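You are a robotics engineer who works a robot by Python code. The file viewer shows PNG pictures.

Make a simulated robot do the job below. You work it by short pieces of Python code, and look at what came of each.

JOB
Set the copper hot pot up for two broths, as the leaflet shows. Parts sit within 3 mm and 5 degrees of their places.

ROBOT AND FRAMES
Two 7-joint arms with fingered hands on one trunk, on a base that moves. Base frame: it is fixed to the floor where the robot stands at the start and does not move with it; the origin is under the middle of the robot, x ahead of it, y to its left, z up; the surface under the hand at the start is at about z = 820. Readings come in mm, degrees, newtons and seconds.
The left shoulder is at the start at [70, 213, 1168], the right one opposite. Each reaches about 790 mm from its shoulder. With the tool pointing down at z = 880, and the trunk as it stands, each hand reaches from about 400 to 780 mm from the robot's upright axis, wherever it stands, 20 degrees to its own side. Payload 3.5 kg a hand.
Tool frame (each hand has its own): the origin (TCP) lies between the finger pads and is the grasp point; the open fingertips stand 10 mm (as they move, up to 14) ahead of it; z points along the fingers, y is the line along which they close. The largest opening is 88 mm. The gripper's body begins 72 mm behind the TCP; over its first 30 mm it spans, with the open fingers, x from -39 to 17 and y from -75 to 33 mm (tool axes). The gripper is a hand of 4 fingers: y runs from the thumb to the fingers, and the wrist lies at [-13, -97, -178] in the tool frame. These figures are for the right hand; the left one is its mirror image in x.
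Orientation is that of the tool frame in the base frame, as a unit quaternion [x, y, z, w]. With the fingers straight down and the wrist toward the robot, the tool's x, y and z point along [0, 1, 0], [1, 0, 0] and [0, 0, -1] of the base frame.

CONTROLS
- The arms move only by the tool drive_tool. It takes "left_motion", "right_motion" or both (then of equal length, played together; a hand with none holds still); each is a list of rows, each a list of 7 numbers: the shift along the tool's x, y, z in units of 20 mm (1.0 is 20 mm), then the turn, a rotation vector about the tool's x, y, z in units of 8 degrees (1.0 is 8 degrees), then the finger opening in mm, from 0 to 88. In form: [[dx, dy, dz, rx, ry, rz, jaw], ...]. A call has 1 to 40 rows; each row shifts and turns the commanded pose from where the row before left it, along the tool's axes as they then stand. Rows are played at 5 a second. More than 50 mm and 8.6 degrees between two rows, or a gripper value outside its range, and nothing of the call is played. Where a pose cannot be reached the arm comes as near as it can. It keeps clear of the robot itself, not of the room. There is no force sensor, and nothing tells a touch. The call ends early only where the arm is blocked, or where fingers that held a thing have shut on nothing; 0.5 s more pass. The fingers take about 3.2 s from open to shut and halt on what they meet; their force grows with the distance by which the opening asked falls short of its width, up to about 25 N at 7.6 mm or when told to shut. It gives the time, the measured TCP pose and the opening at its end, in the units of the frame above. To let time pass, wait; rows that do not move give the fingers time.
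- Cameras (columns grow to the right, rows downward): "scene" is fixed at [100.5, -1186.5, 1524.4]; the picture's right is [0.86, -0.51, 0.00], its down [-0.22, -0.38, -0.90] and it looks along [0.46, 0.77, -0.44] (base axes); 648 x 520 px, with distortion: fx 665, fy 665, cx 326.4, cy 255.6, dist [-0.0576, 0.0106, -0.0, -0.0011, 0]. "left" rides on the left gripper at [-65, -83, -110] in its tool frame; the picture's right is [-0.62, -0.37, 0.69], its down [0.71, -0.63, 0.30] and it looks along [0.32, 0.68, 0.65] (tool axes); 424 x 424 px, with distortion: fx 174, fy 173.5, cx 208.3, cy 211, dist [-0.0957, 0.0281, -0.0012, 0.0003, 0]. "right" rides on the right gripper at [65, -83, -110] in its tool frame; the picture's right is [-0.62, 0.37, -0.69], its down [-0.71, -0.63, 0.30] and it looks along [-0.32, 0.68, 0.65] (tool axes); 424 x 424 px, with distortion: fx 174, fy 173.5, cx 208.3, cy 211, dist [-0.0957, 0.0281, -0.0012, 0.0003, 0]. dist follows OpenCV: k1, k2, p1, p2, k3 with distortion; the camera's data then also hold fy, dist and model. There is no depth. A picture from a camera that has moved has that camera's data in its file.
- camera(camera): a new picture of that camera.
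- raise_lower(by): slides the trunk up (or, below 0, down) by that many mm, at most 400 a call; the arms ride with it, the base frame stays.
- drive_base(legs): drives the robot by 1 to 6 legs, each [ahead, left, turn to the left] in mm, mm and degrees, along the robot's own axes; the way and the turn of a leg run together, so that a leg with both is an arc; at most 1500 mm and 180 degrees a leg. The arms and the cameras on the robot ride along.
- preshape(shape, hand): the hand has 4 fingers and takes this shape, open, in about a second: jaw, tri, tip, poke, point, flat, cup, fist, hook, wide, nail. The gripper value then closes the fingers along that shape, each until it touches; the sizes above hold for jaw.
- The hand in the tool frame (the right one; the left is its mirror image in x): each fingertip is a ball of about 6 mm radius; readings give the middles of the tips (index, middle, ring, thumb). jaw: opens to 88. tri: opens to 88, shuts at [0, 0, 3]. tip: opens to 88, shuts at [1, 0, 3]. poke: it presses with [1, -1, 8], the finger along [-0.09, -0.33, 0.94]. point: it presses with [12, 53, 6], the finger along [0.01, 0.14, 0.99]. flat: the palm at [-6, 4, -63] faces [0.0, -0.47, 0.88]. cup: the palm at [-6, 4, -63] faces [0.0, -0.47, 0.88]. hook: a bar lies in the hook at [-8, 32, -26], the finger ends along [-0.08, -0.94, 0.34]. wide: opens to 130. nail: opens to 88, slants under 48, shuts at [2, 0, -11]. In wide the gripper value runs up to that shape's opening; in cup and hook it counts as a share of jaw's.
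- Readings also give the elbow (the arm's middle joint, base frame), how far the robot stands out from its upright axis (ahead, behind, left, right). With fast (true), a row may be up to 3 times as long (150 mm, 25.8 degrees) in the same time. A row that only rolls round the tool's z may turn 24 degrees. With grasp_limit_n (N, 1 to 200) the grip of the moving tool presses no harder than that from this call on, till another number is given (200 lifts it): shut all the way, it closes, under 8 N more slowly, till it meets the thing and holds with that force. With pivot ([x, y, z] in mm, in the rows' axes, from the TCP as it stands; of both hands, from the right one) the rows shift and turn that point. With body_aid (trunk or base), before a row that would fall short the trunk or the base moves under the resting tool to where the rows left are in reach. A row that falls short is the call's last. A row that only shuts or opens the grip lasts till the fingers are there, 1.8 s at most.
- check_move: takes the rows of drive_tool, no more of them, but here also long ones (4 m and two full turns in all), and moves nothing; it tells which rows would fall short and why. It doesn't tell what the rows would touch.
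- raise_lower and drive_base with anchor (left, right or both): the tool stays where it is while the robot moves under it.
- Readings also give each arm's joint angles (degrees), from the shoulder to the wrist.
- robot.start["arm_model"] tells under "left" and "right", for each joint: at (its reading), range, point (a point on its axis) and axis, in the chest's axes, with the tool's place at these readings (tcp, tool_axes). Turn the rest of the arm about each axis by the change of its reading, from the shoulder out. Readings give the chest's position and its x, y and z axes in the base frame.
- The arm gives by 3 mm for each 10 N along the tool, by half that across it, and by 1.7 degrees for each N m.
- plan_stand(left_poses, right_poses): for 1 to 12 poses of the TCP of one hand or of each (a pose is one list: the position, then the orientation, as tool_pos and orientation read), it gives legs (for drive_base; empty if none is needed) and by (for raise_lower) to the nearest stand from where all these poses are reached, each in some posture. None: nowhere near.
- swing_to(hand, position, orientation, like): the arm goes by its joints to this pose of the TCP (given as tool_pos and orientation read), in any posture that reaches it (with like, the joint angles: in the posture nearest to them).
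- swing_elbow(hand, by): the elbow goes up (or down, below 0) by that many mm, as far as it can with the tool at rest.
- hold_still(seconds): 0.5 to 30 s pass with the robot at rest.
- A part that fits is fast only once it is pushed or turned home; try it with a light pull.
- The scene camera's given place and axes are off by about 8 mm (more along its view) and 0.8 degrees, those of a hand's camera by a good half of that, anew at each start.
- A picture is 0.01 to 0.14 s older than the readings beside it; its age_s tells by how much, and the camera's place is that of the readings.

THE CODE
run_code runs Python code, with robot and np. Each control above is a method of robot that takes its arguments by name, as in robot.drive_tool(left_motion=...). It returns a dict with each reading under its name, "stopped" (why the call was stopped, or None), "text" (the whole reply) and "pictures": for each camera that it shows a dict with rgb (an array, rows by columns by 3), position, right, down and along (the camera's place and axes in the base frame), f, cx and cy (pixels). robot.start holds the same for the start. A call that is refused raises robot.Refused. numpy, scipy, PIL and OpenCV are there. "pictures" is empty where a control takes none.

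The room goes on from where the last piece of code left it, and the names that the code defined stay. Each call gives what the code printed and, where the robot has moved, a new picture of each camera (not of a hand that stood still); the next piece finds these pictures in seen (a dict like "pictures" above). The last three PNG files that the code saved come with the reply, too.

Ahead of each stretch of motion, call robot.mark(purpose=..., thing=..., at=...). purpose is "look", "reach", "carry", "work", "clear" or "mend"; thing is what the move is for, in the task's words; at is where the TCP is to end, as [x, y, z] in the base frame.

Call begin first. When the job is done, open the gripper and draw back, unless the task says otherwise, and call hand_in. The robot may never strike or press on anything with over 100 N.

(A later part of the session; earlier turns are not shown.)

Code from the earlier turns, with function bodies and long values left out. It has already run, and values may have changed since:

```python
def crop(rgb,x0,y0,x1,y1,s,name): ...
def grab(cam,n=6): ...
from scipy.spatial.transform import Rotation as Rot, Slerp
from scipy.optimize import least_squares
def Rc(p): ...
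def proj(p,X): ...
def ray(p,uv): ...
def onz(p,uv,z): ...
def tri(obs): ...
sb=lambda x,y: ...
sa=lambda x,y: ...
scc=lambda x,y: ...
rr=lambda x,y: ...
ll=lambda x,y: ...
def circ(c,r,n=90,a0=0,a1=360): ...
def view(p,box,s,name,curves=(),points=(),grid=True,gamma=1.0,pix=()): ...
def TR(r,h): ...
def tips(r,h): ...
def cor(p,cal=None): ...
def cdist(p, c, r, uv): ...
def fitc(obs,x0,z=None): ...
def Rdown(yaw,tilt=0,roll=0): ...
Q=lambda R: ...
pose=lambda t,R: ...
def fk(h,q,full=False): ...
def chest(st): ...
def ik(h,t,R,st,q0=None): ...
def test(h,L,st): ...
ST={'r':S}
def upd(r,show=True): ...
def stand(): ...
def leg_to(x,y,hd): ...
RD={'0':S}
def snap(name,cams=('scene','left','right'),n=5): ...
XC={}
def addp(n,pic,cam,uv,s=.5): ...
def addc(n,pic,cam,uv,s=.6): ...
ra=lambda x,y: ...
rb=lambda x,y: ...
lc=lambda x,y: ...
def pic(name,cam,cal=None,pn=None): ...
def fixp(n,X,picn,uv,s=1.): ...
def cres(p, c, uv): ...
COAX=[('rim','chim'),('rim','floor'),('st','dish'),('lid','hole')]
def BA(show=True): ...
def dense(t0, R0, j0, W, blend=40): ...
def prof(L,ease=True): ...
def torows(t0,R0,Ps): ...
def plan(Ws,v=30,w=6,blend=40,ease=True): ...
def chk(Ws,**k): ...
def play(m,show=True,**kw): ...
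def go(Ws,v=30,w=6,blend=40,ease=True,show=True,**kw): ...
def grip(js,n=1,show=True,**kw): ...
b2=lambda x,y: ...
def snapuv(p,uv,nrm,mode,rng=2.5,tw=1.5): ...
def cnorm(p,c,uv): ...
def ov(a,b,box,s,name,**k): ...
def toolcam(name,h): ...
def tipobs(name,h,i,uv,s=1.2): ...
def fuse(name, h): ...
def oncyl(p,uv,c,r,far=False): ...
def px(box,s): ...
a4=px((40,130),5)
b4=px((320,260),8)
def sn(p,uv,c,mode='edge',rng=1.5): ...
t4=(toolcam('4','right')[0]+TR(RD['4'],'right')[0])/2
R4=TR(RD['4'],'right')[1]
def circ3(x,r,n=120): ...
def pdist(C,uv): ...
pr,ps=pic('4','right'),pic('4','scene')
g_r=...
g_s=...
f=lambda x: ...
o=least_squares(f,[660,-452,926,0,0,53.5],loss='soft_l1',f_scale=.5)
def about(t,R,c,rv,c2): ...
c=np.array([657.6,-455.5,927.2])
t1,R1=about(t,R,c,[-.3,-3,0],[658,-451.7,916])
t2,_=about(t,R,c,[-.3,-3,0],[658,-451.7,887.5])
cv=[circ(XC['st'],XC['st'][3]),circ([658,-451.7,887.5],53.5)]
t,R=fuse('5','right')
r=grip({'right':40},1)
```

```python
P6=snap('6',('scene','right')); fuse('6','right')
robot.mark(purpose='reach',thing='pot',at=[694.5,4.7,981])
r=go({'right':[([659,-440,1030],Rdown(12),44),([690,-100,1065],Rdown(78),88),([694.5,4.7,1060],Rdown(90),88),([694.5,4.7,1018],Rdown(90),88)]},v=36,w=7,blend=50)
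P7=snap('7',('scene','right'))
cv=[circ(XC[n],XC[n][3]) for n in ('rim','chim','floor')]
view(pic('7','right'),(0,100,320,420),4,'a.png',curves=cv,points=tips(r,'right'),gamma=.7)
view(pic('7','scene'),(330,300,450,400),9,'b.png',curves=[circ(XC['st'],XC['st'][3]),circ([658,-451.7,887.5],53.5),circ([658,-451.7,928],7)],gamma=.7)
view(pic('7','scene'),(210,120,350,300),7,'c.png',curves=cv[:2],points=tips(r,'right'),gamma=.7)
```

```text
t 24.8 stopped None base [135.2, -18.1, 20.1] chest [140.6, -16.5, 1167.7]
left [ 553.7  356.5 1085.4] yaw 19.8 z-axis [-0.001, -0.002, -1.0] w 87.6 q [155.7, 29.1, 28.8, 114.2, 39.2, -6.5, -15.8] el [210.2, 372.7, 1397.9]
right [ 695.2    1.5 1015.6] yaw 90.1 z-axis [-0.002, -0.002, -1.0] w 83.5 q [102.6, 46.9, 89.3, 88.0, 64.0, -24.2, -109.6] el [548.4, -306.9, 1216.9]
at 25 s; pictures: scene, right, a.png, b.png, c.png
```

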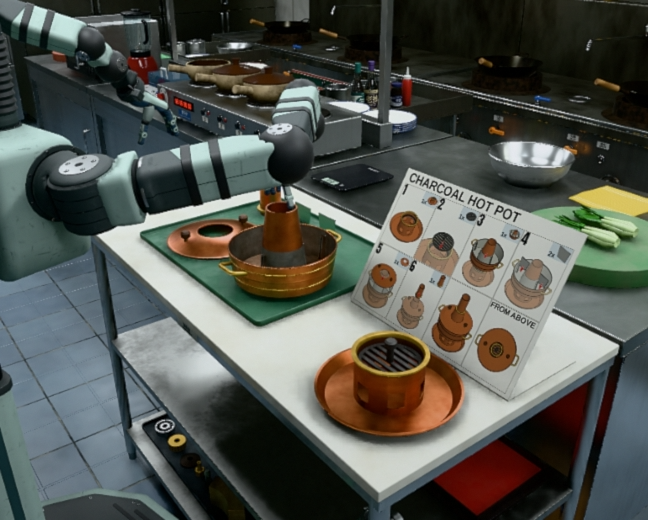

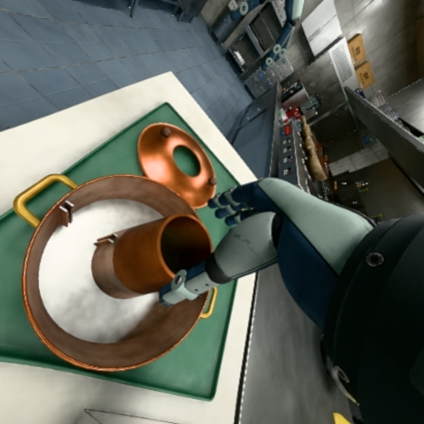

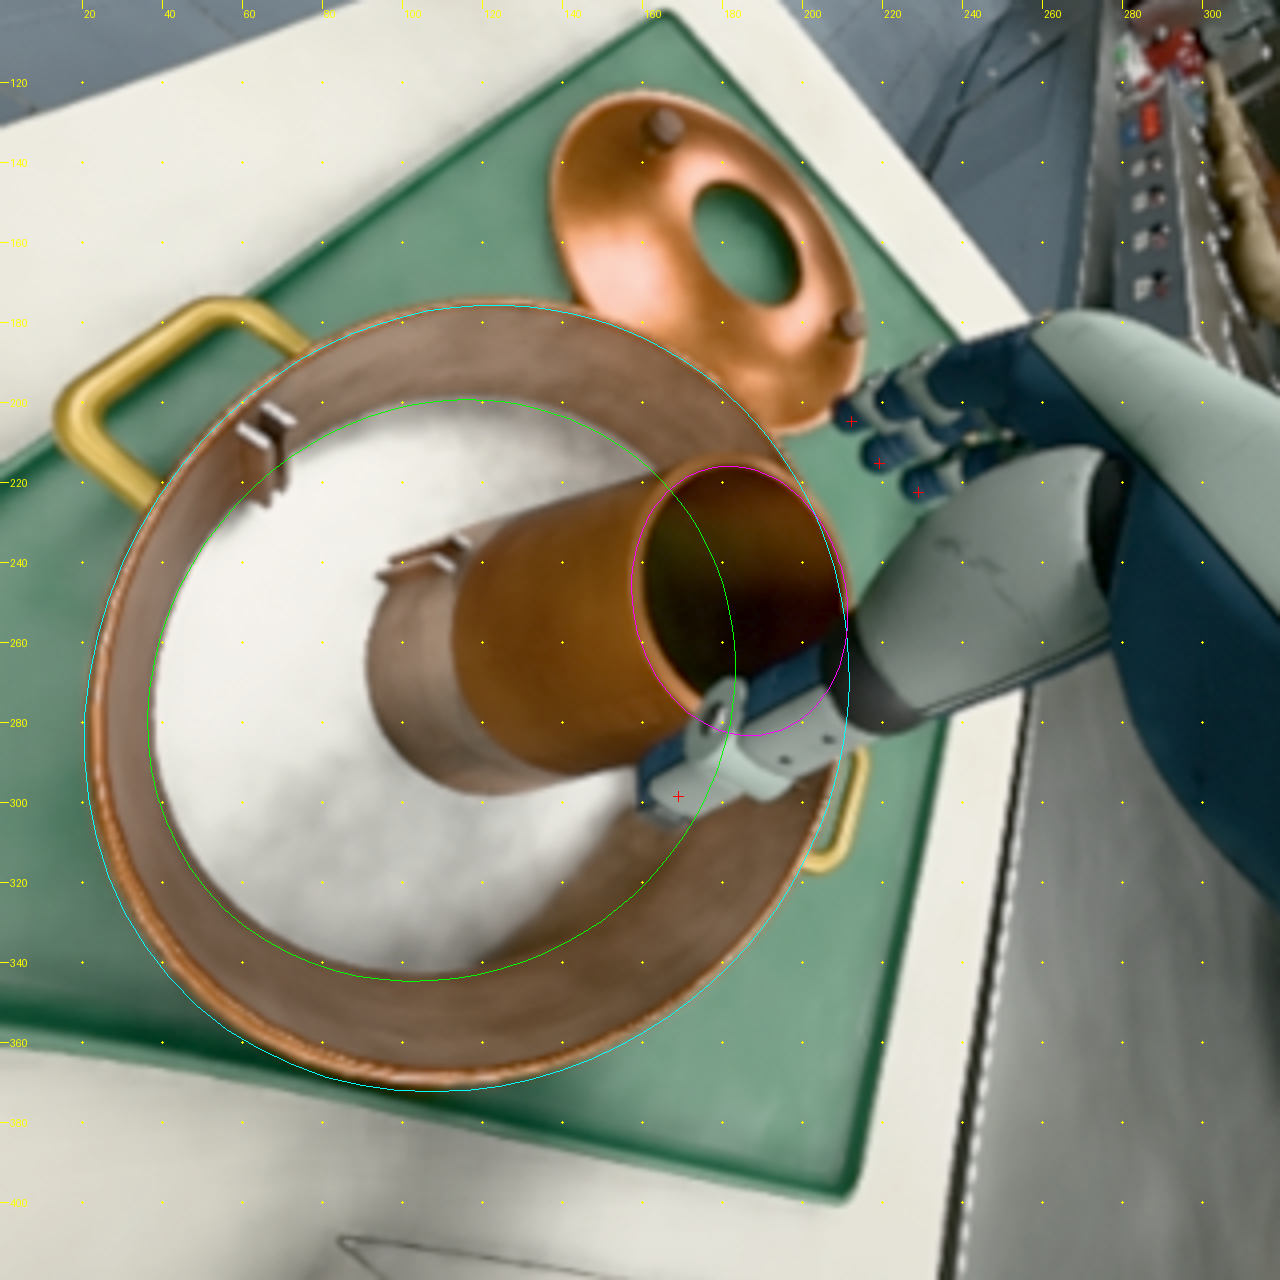

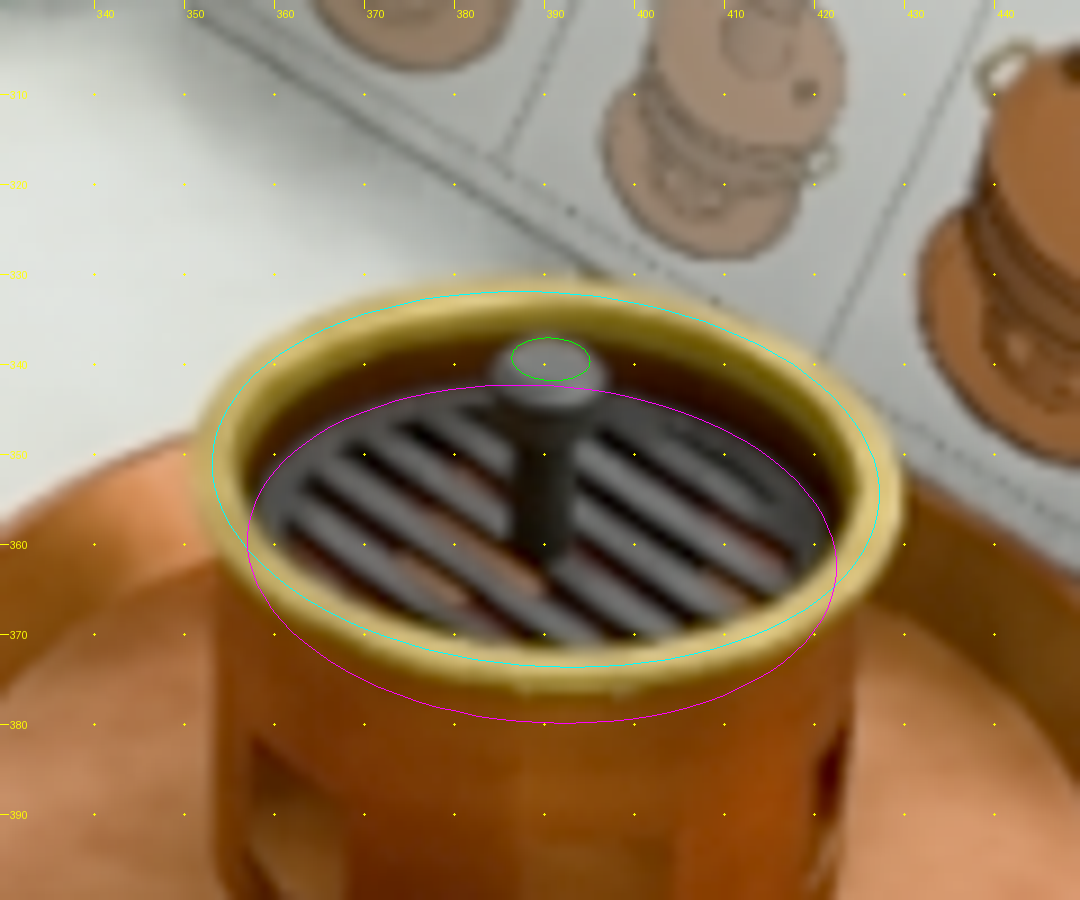

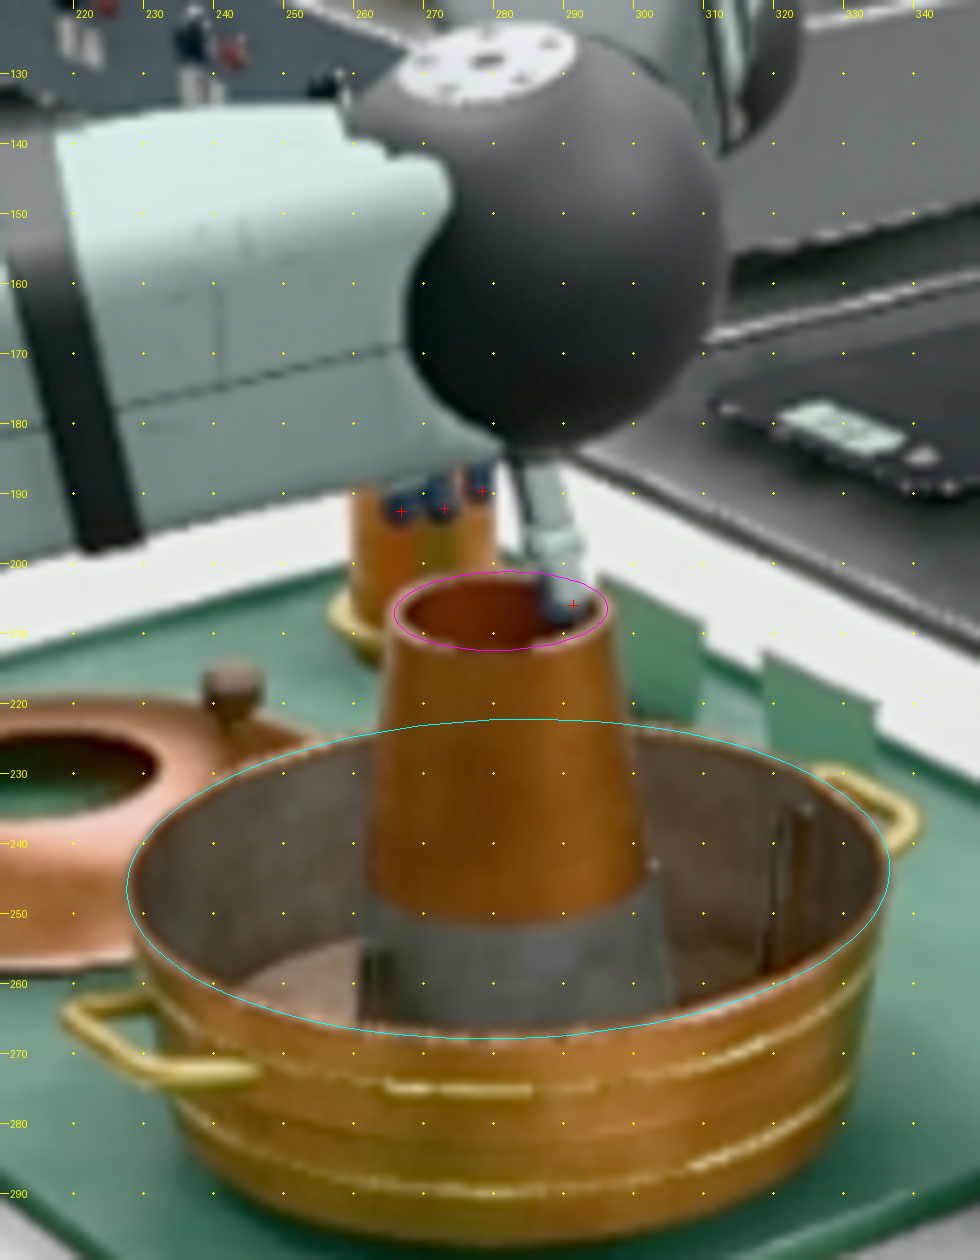

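```python
print(toolcam('7','right')[0])
P7=snap('7',('scene','right')); print(toolcam('7','right')[0], seen['right']['position'],P7['right']['position'])
a7=px((0,100),4); pr=pic('7','right')
addc('rim','7','right',sn(pr,a7([(490,301),(350,330),(230,412),(150,520),(102,680),(112,850),(175,975),(290,1055),(430,1077),(560,1058),(680,1003),(780,895),(620,322),(720,385)]),XC['rim'],1.,1.2))
addc('floor','7','right',sn(pr,a7([(460,399),(340,425),(200,545),(156,680),(175,830),(260,930),(400,971),(570,418)]),XC['floor']))
addc('chim','7','right',a7([(725,460),(672,478),(643,525),(637,590),(655,660),(685,703),(780,475),(820,520),(843,580)]),.8)
addp('knobN','7','right',a7([(664,127)])[0]); addp('knobF','7','right',a7([(850,324)])[0]); addp('tNL','7','right',(171,71),1.)
addc('hole','7','right',sn(pr,a7([(725,183),(694,215),(712,270),(775,307),(801,270),(775,208)]),XC['hole']))
BA()
pr=pic('7','right')
view(pr,(0,160,140,270),10,'a.png',gamma=.8,curves=[circ(XC[n],XC[n][3],200) for n in ('rim','chim','floor')])
view(pic('1','right'),(0,230,100,320),12,'b.png',gamma=.8)
view(pic('3','right'),(0,200,200,400),6,'c.png',gamma=.8)
```

```text
[ 692.69    3.21 1016.04]
[ 692.69    3.21 1016.04] [ 628.1  -79.6 1126. ] [ 628.1  -79.6 1126. ]
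cal scene [-4.45  3.03 15.06 -0.11 -0.16 -0.11] sd [1.91 1.91 2.85 0.08 0.08 0.08]
cal left [ 0.15 -0.54 -7.25 -0.08 -0.22 -0.27] sd [1.27 1.16 1.06 0.14 0.15 0.14]
cal right [ 2.91  2.28 -1.25 -0.09 -0.35 -0.24] sd [0.7  0.58 0.75 0.1  0.1  0.09]
p btn [1111.31  419.24  841.71] sd [2.91 2.64 2.37]
p disp [1104.1   474.21  838.94] sd [3.12 3.07 2.53]
p div1L [874.41 270.96 883.85] sd [1.49 1.42 1.28]
p div1R [883.45 206.51 883.79] sd [1.48 1.32 1.33]
p div2BL [886.77 165.03 825.89] sd [1.08 1.05 1.65]
p div2BR [894.68 115.91 824.32] sd [1.49 1.14 2.63]
p div2L [887.9  173.76 883.8 ] sd [1.06 1.13 1.25]
p div2R [896.45 108.11 883.74] sd [1.08 0.84 1.29]
p gk [902.1   -9.01 867.59] sd [1.05 0.77 1.44]
p knobF [728.32 284.75 864.24] sd [1.04 1.1  1.26]
p knobN [566.67 264.1  864.39] sd [0.92 1.03 1.26]
p leafBL [ 773.92 -154.46  821.62] sd [1.12 1.05 1.47]
p leafTL [ 920.19 -139.99 1084.11] sd [1.98 1.56 1.42]
p leafTR [ 960.82 -560.19 1084.58] sd [2.34 1.63 1.39]
p logo [1277.84  494.69  839.14] sd [3.93 3.52 2.73]
p tNL [389.09 563.39 818.89] sd [1.38 2.53 1.51]
p tNR [ 516.98 -624.41  818.89] sd [1.15 1.29 1.48]
c chim [698.19   5.29 994.5   32.36] sd [0.55 0.51 0.85 0.17]
c dish [ 657.1  -451.37  838.9   123.35] sd [0.76 0.72 1.28 0.56]
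c dishf [ 657.11 -451.28  822.22  106.99] sd [0.75 0.72 1.31 0.44]
c exttop [848.13 366.7  939.07  29.07] sd [1.33 1.39 1.31 0.37]
c floor [698.18   5.3  839.89 108.89] sd [0.56 0.52 1.43 0.25]
c grate [902.07  -9.07 826.8   53.76] sd [0.96 0.75 1.33 0.41]
c hole [648.29 275.23 850.53  44.09] sd [0.82 0.87 1.1  0.24]
c lid [648.27 275.21 831.49 121.03] sd [0.83 0.88 1.25 0.46]
c rim [698.3    5.26 908.81 118.34] sd [0.54 0.5  0.86 0.19]
c st [ 657.11 -451.35  904.58   60.18] sd [0.73 0.7  1.   0.27]
bad [(('P', 'div1L', '0', 'left'), 0.6), (('P', 'div1R', '0', 'left'), 0.94), (('P', 'div2L', '0', 'left'), 0.75), (('P', 'div2R', '0', 'left'), 0.78), (('P', 'leafBL', '0', 'right'), 0.65), (('P', 'div1L', '1', 'right'), 0.71), (('P', 'div2BR', '1', 'left'), 0.53), (('P', 'rth2', '2', 'scene'), 0.84), (('P', 'rri4', '4', 'scene'), 0.67), (('P', 'tNL', '7', 'right'), 0.59), (('C', 'rim', '0', 'left'), 0.6), (('C', 'st', '0', 'right'), 0.52), (('C', 'dish', '0', 'scene'), 0.84), (('C', 'dish', '0', 'right'), 0.69), (('C', 'lid', '0', 'left'), 0.86), (('C', 'lid', '0', 'right'), 0.75), (('C', 'grate', '0', 'right'), 0.54), (('C', 'grate', '1', 'left'), 0.53), (('C', 'lid', '1', 'right'), 0.6), (('C', 'lid', '1', 'left'), 0.82), (('C', 'rim', '2', 'right'), 0.53), (('C', 'rim', '7', 'right'), 0.59), (('C', 'chim', '7', 'right'), 0.61)]
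at 25 s; pictures: a.png, b.png, c.png
```

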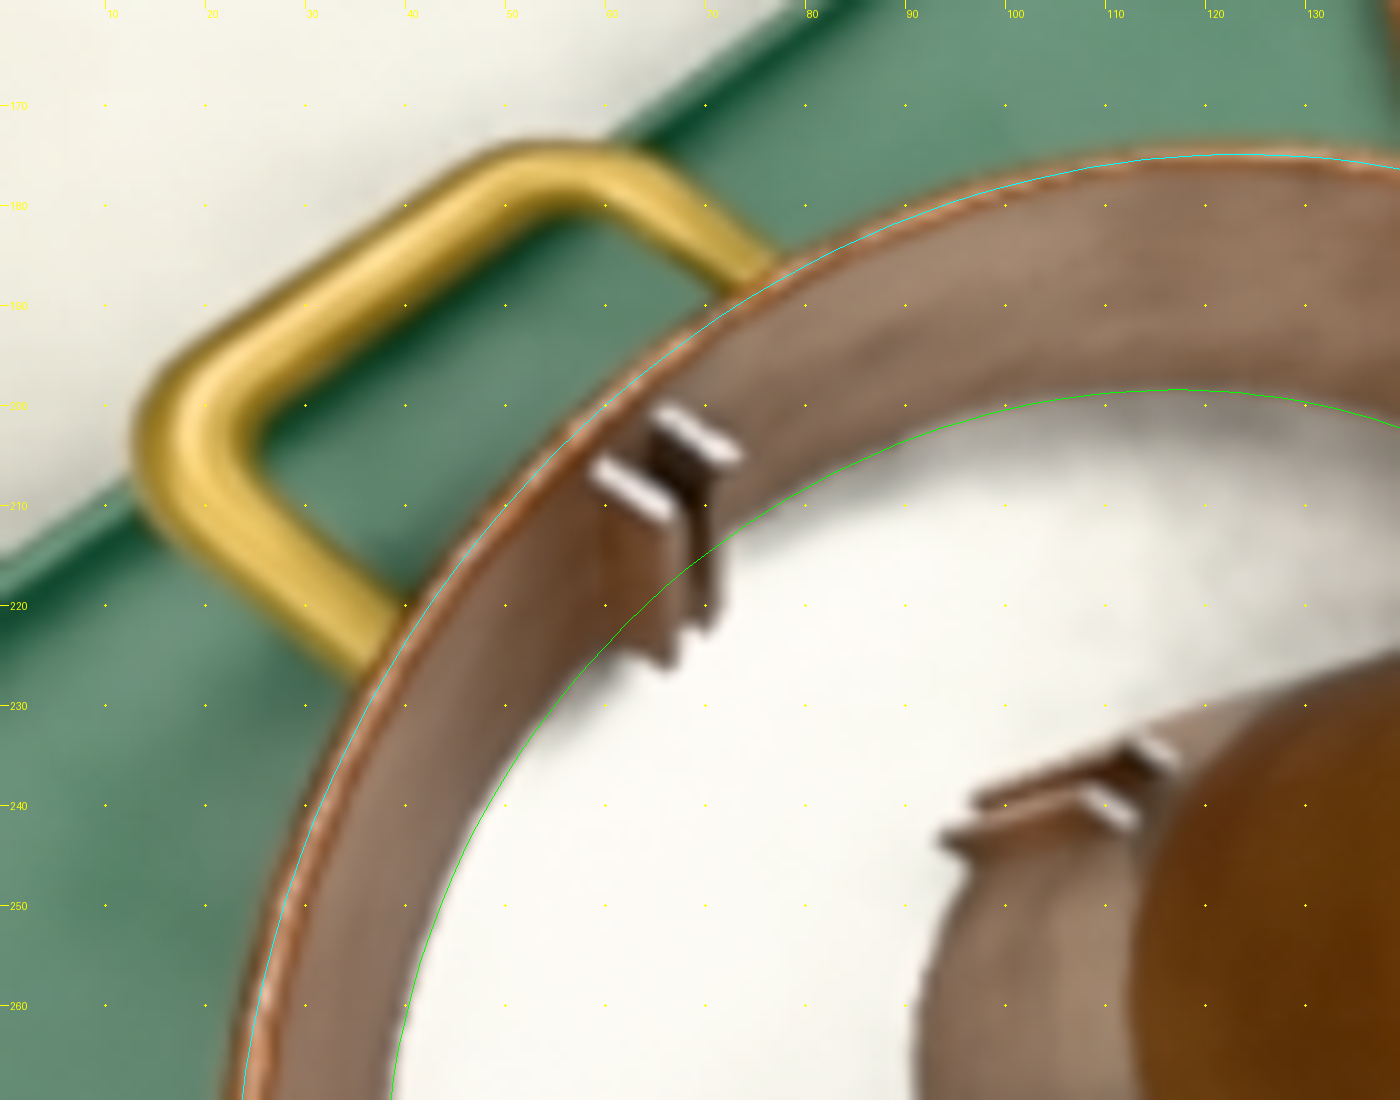

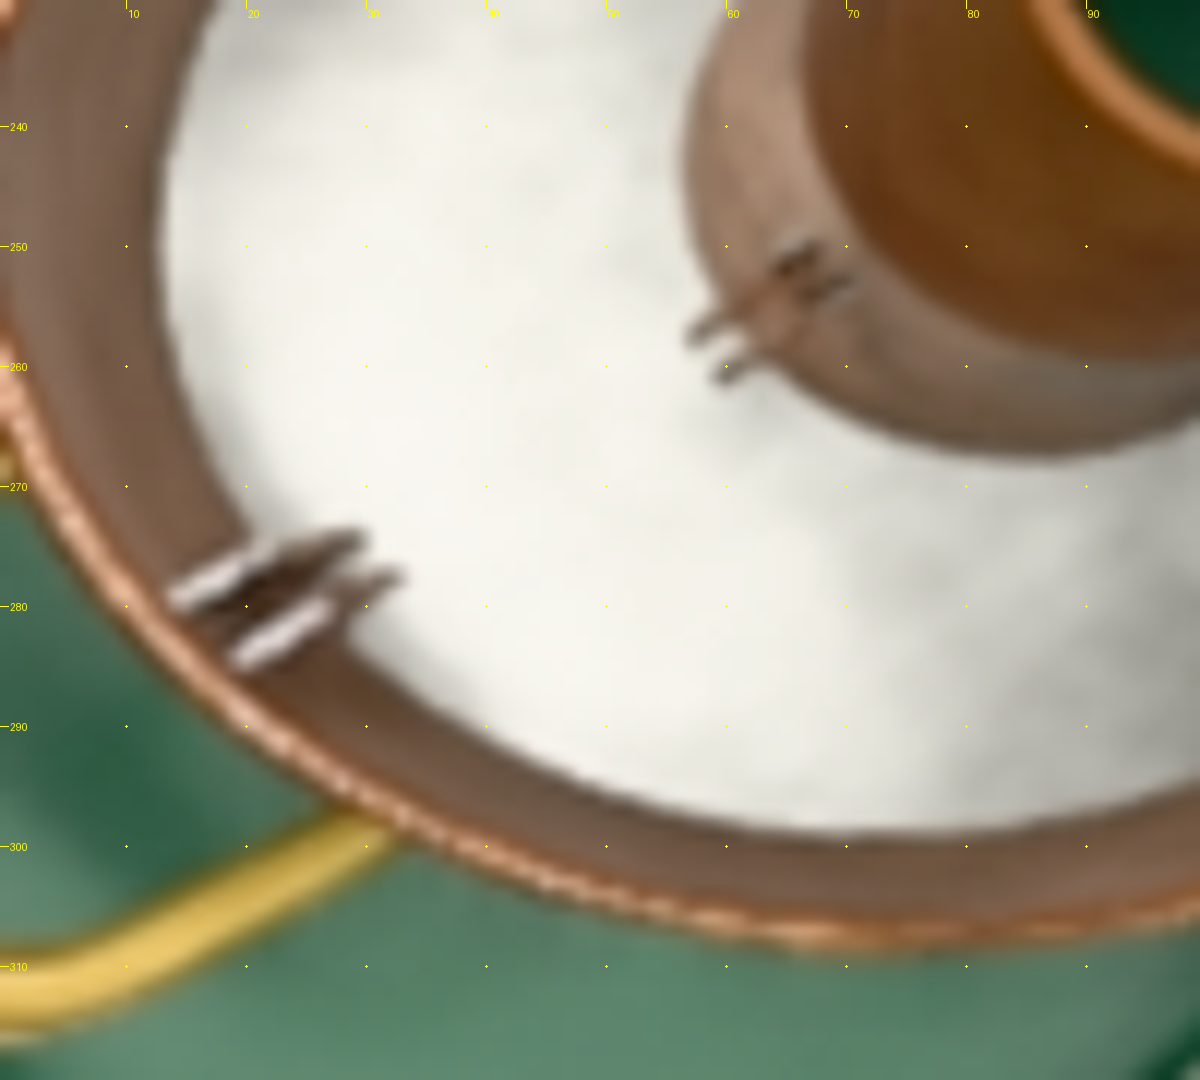

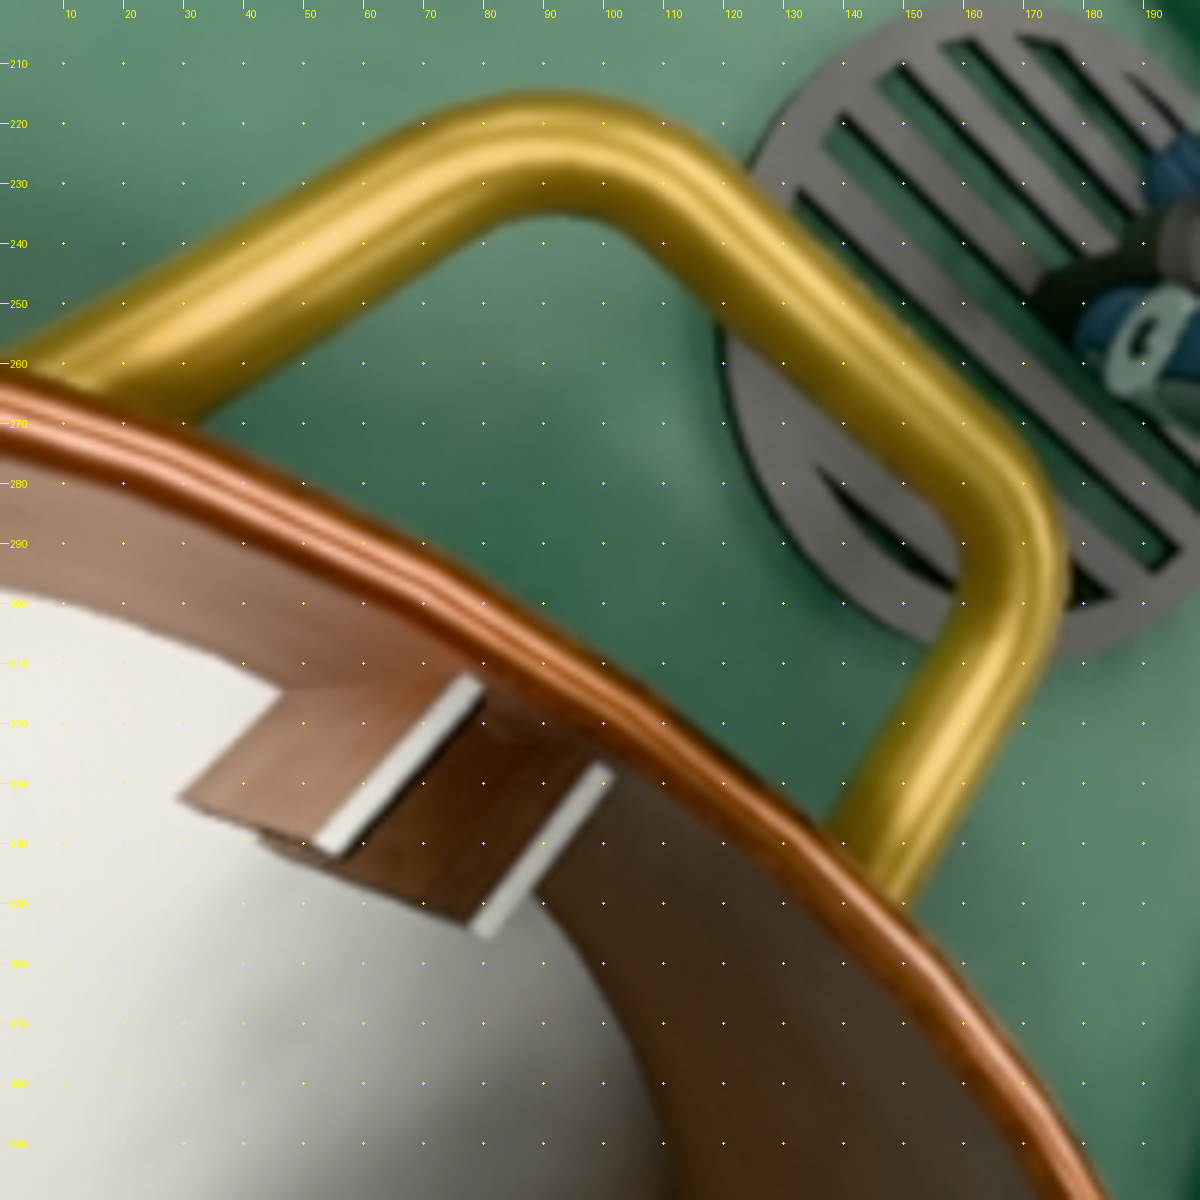

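```python
G={'nA1':[('7',(65.5,200.3)),('1',(13.7,279.7))],'nA2':[('7',(73.2,205.3)),('1',(22,275.2))],'nB1':[('7',(59,206)),('1',(19,284.7))],'nB2':[('7',(66.7,211)),('1',(26.7,279.8))],
'iA1':[('7',(113,233.3)),('1',(63.8,250.6))],'iA2':[('7',(117.3,236.2)),('1',(67.2,248.8))],'iB1':[('7',(107.7,238.6)),('1',(67.8,254.8))],'iB2':[('7',(113,242)),('1',(70.7,252.7))],
'fA1':[('2',(74.7,294.2)),('3',(78.8,312.5))],'fA2':[('2',(60.5,308.6)),('3',(53.3,341.2))],'fB1':[('2',(87.5,303.8)),('3',(100.5,327.3))],'fB2':[('2',(75,318.2)),('3',(79.3,355))],
'nAb':[('7',(70.8,222.8)),('1',(30.2,274.2))],'nBb':[('7',(66.6,226.8)),('1',(33.3,277.3))],'iAb':[('7',(96.3,239.8)),('1',(56.6,258))],'iBb':[('7',(92.8,243.3)),('1',(58.8,261.2))]}
for n,o in G.items():
    X,e=tri([(pic(a,'right'),np.array(uv)) for a,uv in o]); d=X[:2]-XC['rim'][:2]; print(n,X,'r %.1f az %.2f'%(np.linalg.norm(d),np.degrees(np.arctan2(d[1],d[0]))%180),e)
fuse('7','right')
c=XC['chim']
go({'right':[([c[0]-4.5,c[1],1005],Rdown(90),88),([c[0]-4.5,c[1],979],Rdown(90),88)]},v=14,blend=5)
r=grip({'right':0},1,grasp_limit_n=200); print(r['right_fingertips'])
P8=snap('8',('scene','right'))
cv=[circ(XC[n],XC[n][3]) for n in ('rim','chim','floor')]
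view(pic('8','right'),(0,100,320,420),4,'a.png',curves=cv,points=tips(r,'right'),gamma=.7)
```

```text
nA1 [582.3  -5.  899. ] r 116.5 az 5.05 [-0.1 -0.   0.  -0.2]
nA2 [591.   -3.7 899. ] r 107.7 az 4.77 [-0.5 -0.2  0.2 -0.6]
nB1 [583.7 -14.5 899.9] r 116.3 az 9.78 [-0. -0.  0. -0.]
nB2 [592.1 -12.7 898.2] r 107.7 az 9.60 [-0.2 -0.1  0.1 -0.2]
iA1 [645.7   3.6 897. ] r 52.6 az 1.80 [-0. -0.  0. -0.]
iA2 [651.6   4.2 897.2] r 46.7 az 1.30 [-0.4 -0.2  0.3 -0.3]
iB1 [646.4  -6.  898.3] r 53.1 az 12.24 [ 0.6  0.3 -0.5  0.6]
iB2 [653.1  -4.  895. ] r 46.1 az 11.57 [-0.2 -0.1  0.2 -0.2]
fA1 [814.4  21.1 868.2] r 117.2 az 7.77 [-0.6  0.2  0.4 -0.2]
fA2 [803.8  22.6 884.2] r 106.9 az 9.34 [-2.1 -0.2  1.2  0.1]
fB1 [815.3  12.1 879. ] r 117.2 az 3.35 [-0.  0.  0. -0.]
fB2 [805.3  12.  883.3] r 107.2 az 3.61 [-1.3  0.3  0.8 -0.2]
nAb [598.1  -4.4 842.1] r 100.7 az 5.51 [-0.3 -0.1  0.1 -0.3]
nBb [599.1 -11.6 841.5] r 100.6 az 9.64 [-0. -0.  0. -0.]
iAb [638.9   1.8 836.5] r 59.5 az 3.33 [-0. -0.  0. -0.]
iBb [639.   -5.4 837.6] r 60.2 az 10.19 [ 0.  0. -0.  0.]
t 26.1 stopped None base [135.2, -18.1, 20.1] chest [140.7, -16.6, 1167.7]
left [ 553.7  356.4 1085.4] yaw 19.8 z-axis [-0.001, -0.002, -1.0] w 87.6 q [155.7, 29.1, 28.8, 114.2, 39.2, -6.5, -15.8] el [210.2, 372.7, 1397.9]
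right [693.5   6.  978. ] yaw 90.1 z-axis [-0.004, -0.002, -1.0] w 83.5 q [98.4, 47.0, 87.3, 88.7, 59.2, -21.5, -110.4] el [551.2, -306.6, 1198.3]
t 27.7 stopped None base [135.2, -18.1, 20.1] chest [140.3, -16.5, 1167.8]
left [ 553.6  356.6 1085.4] yaw 19.8 z-axis [-0.001, -0.002, -1.0] w 87.6 q [155.7, 29.1, 28.8, 114.1, 39.2, -6.5, -15.8] el [210.2, 372.7, 1397.9]
right [693.9   6.7 978.7] yaw 90.1 z-axis [-0.0, 0.004, -1.0] w 71.8 q [98.4, 47.2, 87.4, 88.8, 59.0, -21.7, -110.5] el [548.6, -306.5, 1199.1]
[[5.0, 36.9, 4.8], [-9.7, 39.3, 2.9], [-23.9, 34.3, -0.2], [-0.1, -40.0, 4.5]]
at 28 s; pictures: scene, right, a.png
```

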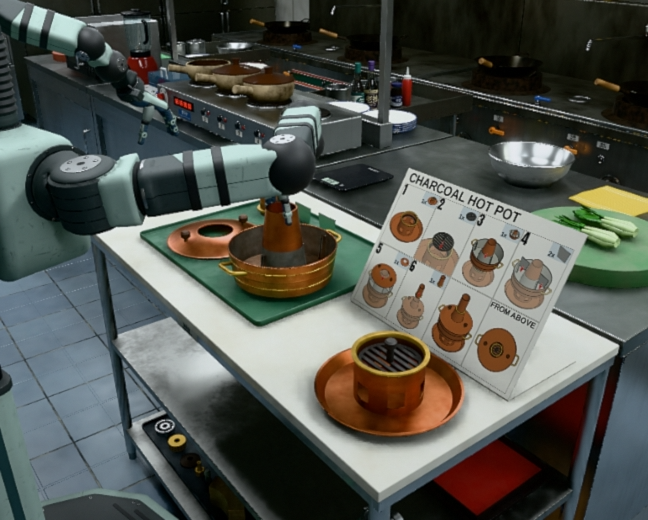

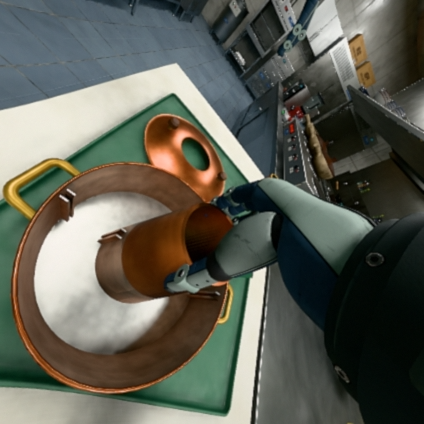

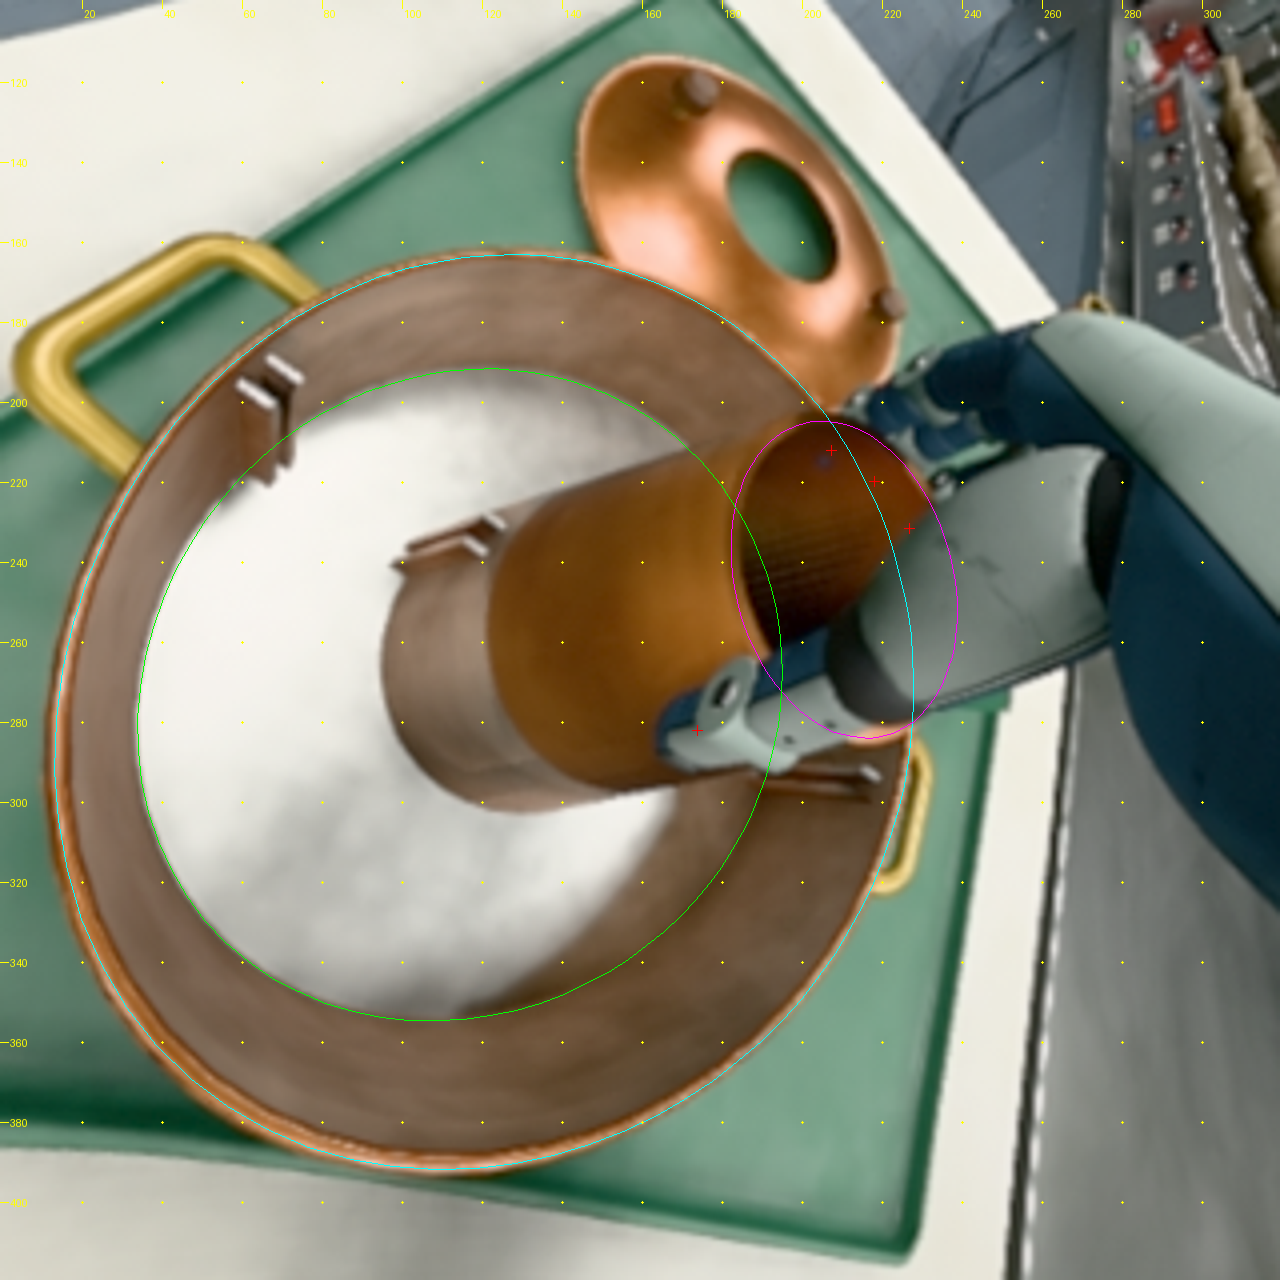

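```python
t,R=fuse('8','right'); T8=(t.copy(),R.copy())
robot.mark(purpose='carry',thing='pot',at=[657,-447,1050])
r=go({'right':[(t+[0,0,28],R,0)]},v=8); print(r['right_fingertips'])
P9=snap('9',('scene','right'))
POT0=np.r_[XC['rim'][:3]]
def potcurves(x):
    # x: rim centre xyz, tilt rx ry, yaw
    M=Rot.from_rotvec(np.radians([x[3],x[4],0])).as_matrix()@Rot.from_euler('z',x[5],degrees=True).as_matrix()
    L=[circ([0,0,0],118.35,181),circ([0,0,85.7],32.36),circ([0,0,-68.9],108.9,181)]
    for s in (1,-1):
        for y in (4.7,-4.7):
            L.append(np.array([[s*116.4,y,-10],[s*107.7,y,-10],[s*100.6,y*.77,-68.9]])); L.append(np.array([[s*46.3,y,-10.5],[s*52.8,y,-10.5],[s*60,y*.77,-68.9]]))
    return [c@M.T+np.array(x[:3]) for c in L]
dz=toolcam('9','right')[0]-toolcam('8','right')[0]; print(dz)
cv=potcurves(np.r_[POT0+dz,0,0,7.2])
view(pic('9','right'),(0,100,320,420),4,'a.png',curves=cv,gamma=.7)
view(pic('9','scene'),(210,150,350,310),7,'b.png',curves=cv[:2],gamma=.7)
```

```text
t 29.4 stopped stopped in row 6 (right hand): the held thing left the tool; the commanded pose is now the measured one base [135.2, -18.1, 20.1] chest [141.1, -16.3, 1167.8]
left [ 554.2  358.1 1085.7] yaw 19.8 z-axis [-0.004, -0.002, -1.0] w 87.6 q [155.7, 29.1, 28.8, 114.1, 39.1, -6.5, -15.8] el [209.9, 372.2, 1401.1]
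right [ 695.4    6.8 1006.4] yaw 90.0 z-axis [-0.004, -0.002, -1.0] w 19.5 q [102.4, 46.4, 87.4, 88.0, 61.7, -23.9, -109.2] el [545.8, -304.2, 1217.1]
time_s: 29.4
left_tool_pos: [554.2, 358.1, 1085.7]
left_orientation: [0.575, 0.818, -0.002, -0.001]
left_gripper_width: 87.6
left_shape: jaw
left_fingertips: [[-4.8, 48.7, 1.5], [8.4, 49.7, 3.7], [23.3, 49.9, 0.1], [0.7, -49.3, 1.2]]
left_joint angles: [155.7, 29.1, 28.8, 114.1, 39.1, -6.5, -15.8]
left_elbow: [209.9, 372.2, 1401.1]
right_tool_pos: [695.4, 6.8, 1006.4]
right_orientation: [0.0, 1.0, -0.001, -0.002]
right_gripper_width: 19.5
right_shape: jaw
right_fingertips: [[5.8, 12.9, 3.0], [-9.0, 21.3, 2.6], [-22.9, 23.8, 0.1], [1.4, -6.4, 1.6]]
right_joint angles: [102.4, 46.4, 87.4, 88.0, 61.7, -23.9, -109.2]
right_elbow: [545.8, -304.2, 1217.1]
right joints allow a turn about the tool's z of: [170.0, -170.0]
trunk travel left (down, up): [-731.0, 109.0]
robot x, y, heading: [135.2, -18.1, 20.1]
stands out: [585.0, 265.0, 416.0, 474.0]
chest position: [141.1, -16.3, 1167.8]
chest axes: [[0.9402, 0.3405, -0.0037], [-0.3405, 0.9402, 0.0003], [0.0036, 0.001, 1.0]]
stopped in row 6 (right hand): the held thing left the tool; the commanded pose is now the measured one
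[[5.8, 12.9, 3.0], [-9.0, 21.3, 2.6], [-22.9, 23.8, 0.1], [1.4, -6.4, 1.6]]
[ 2.57  1.46 28.16]
at 30 s; pictures: scene, right, a.png, b.png
```

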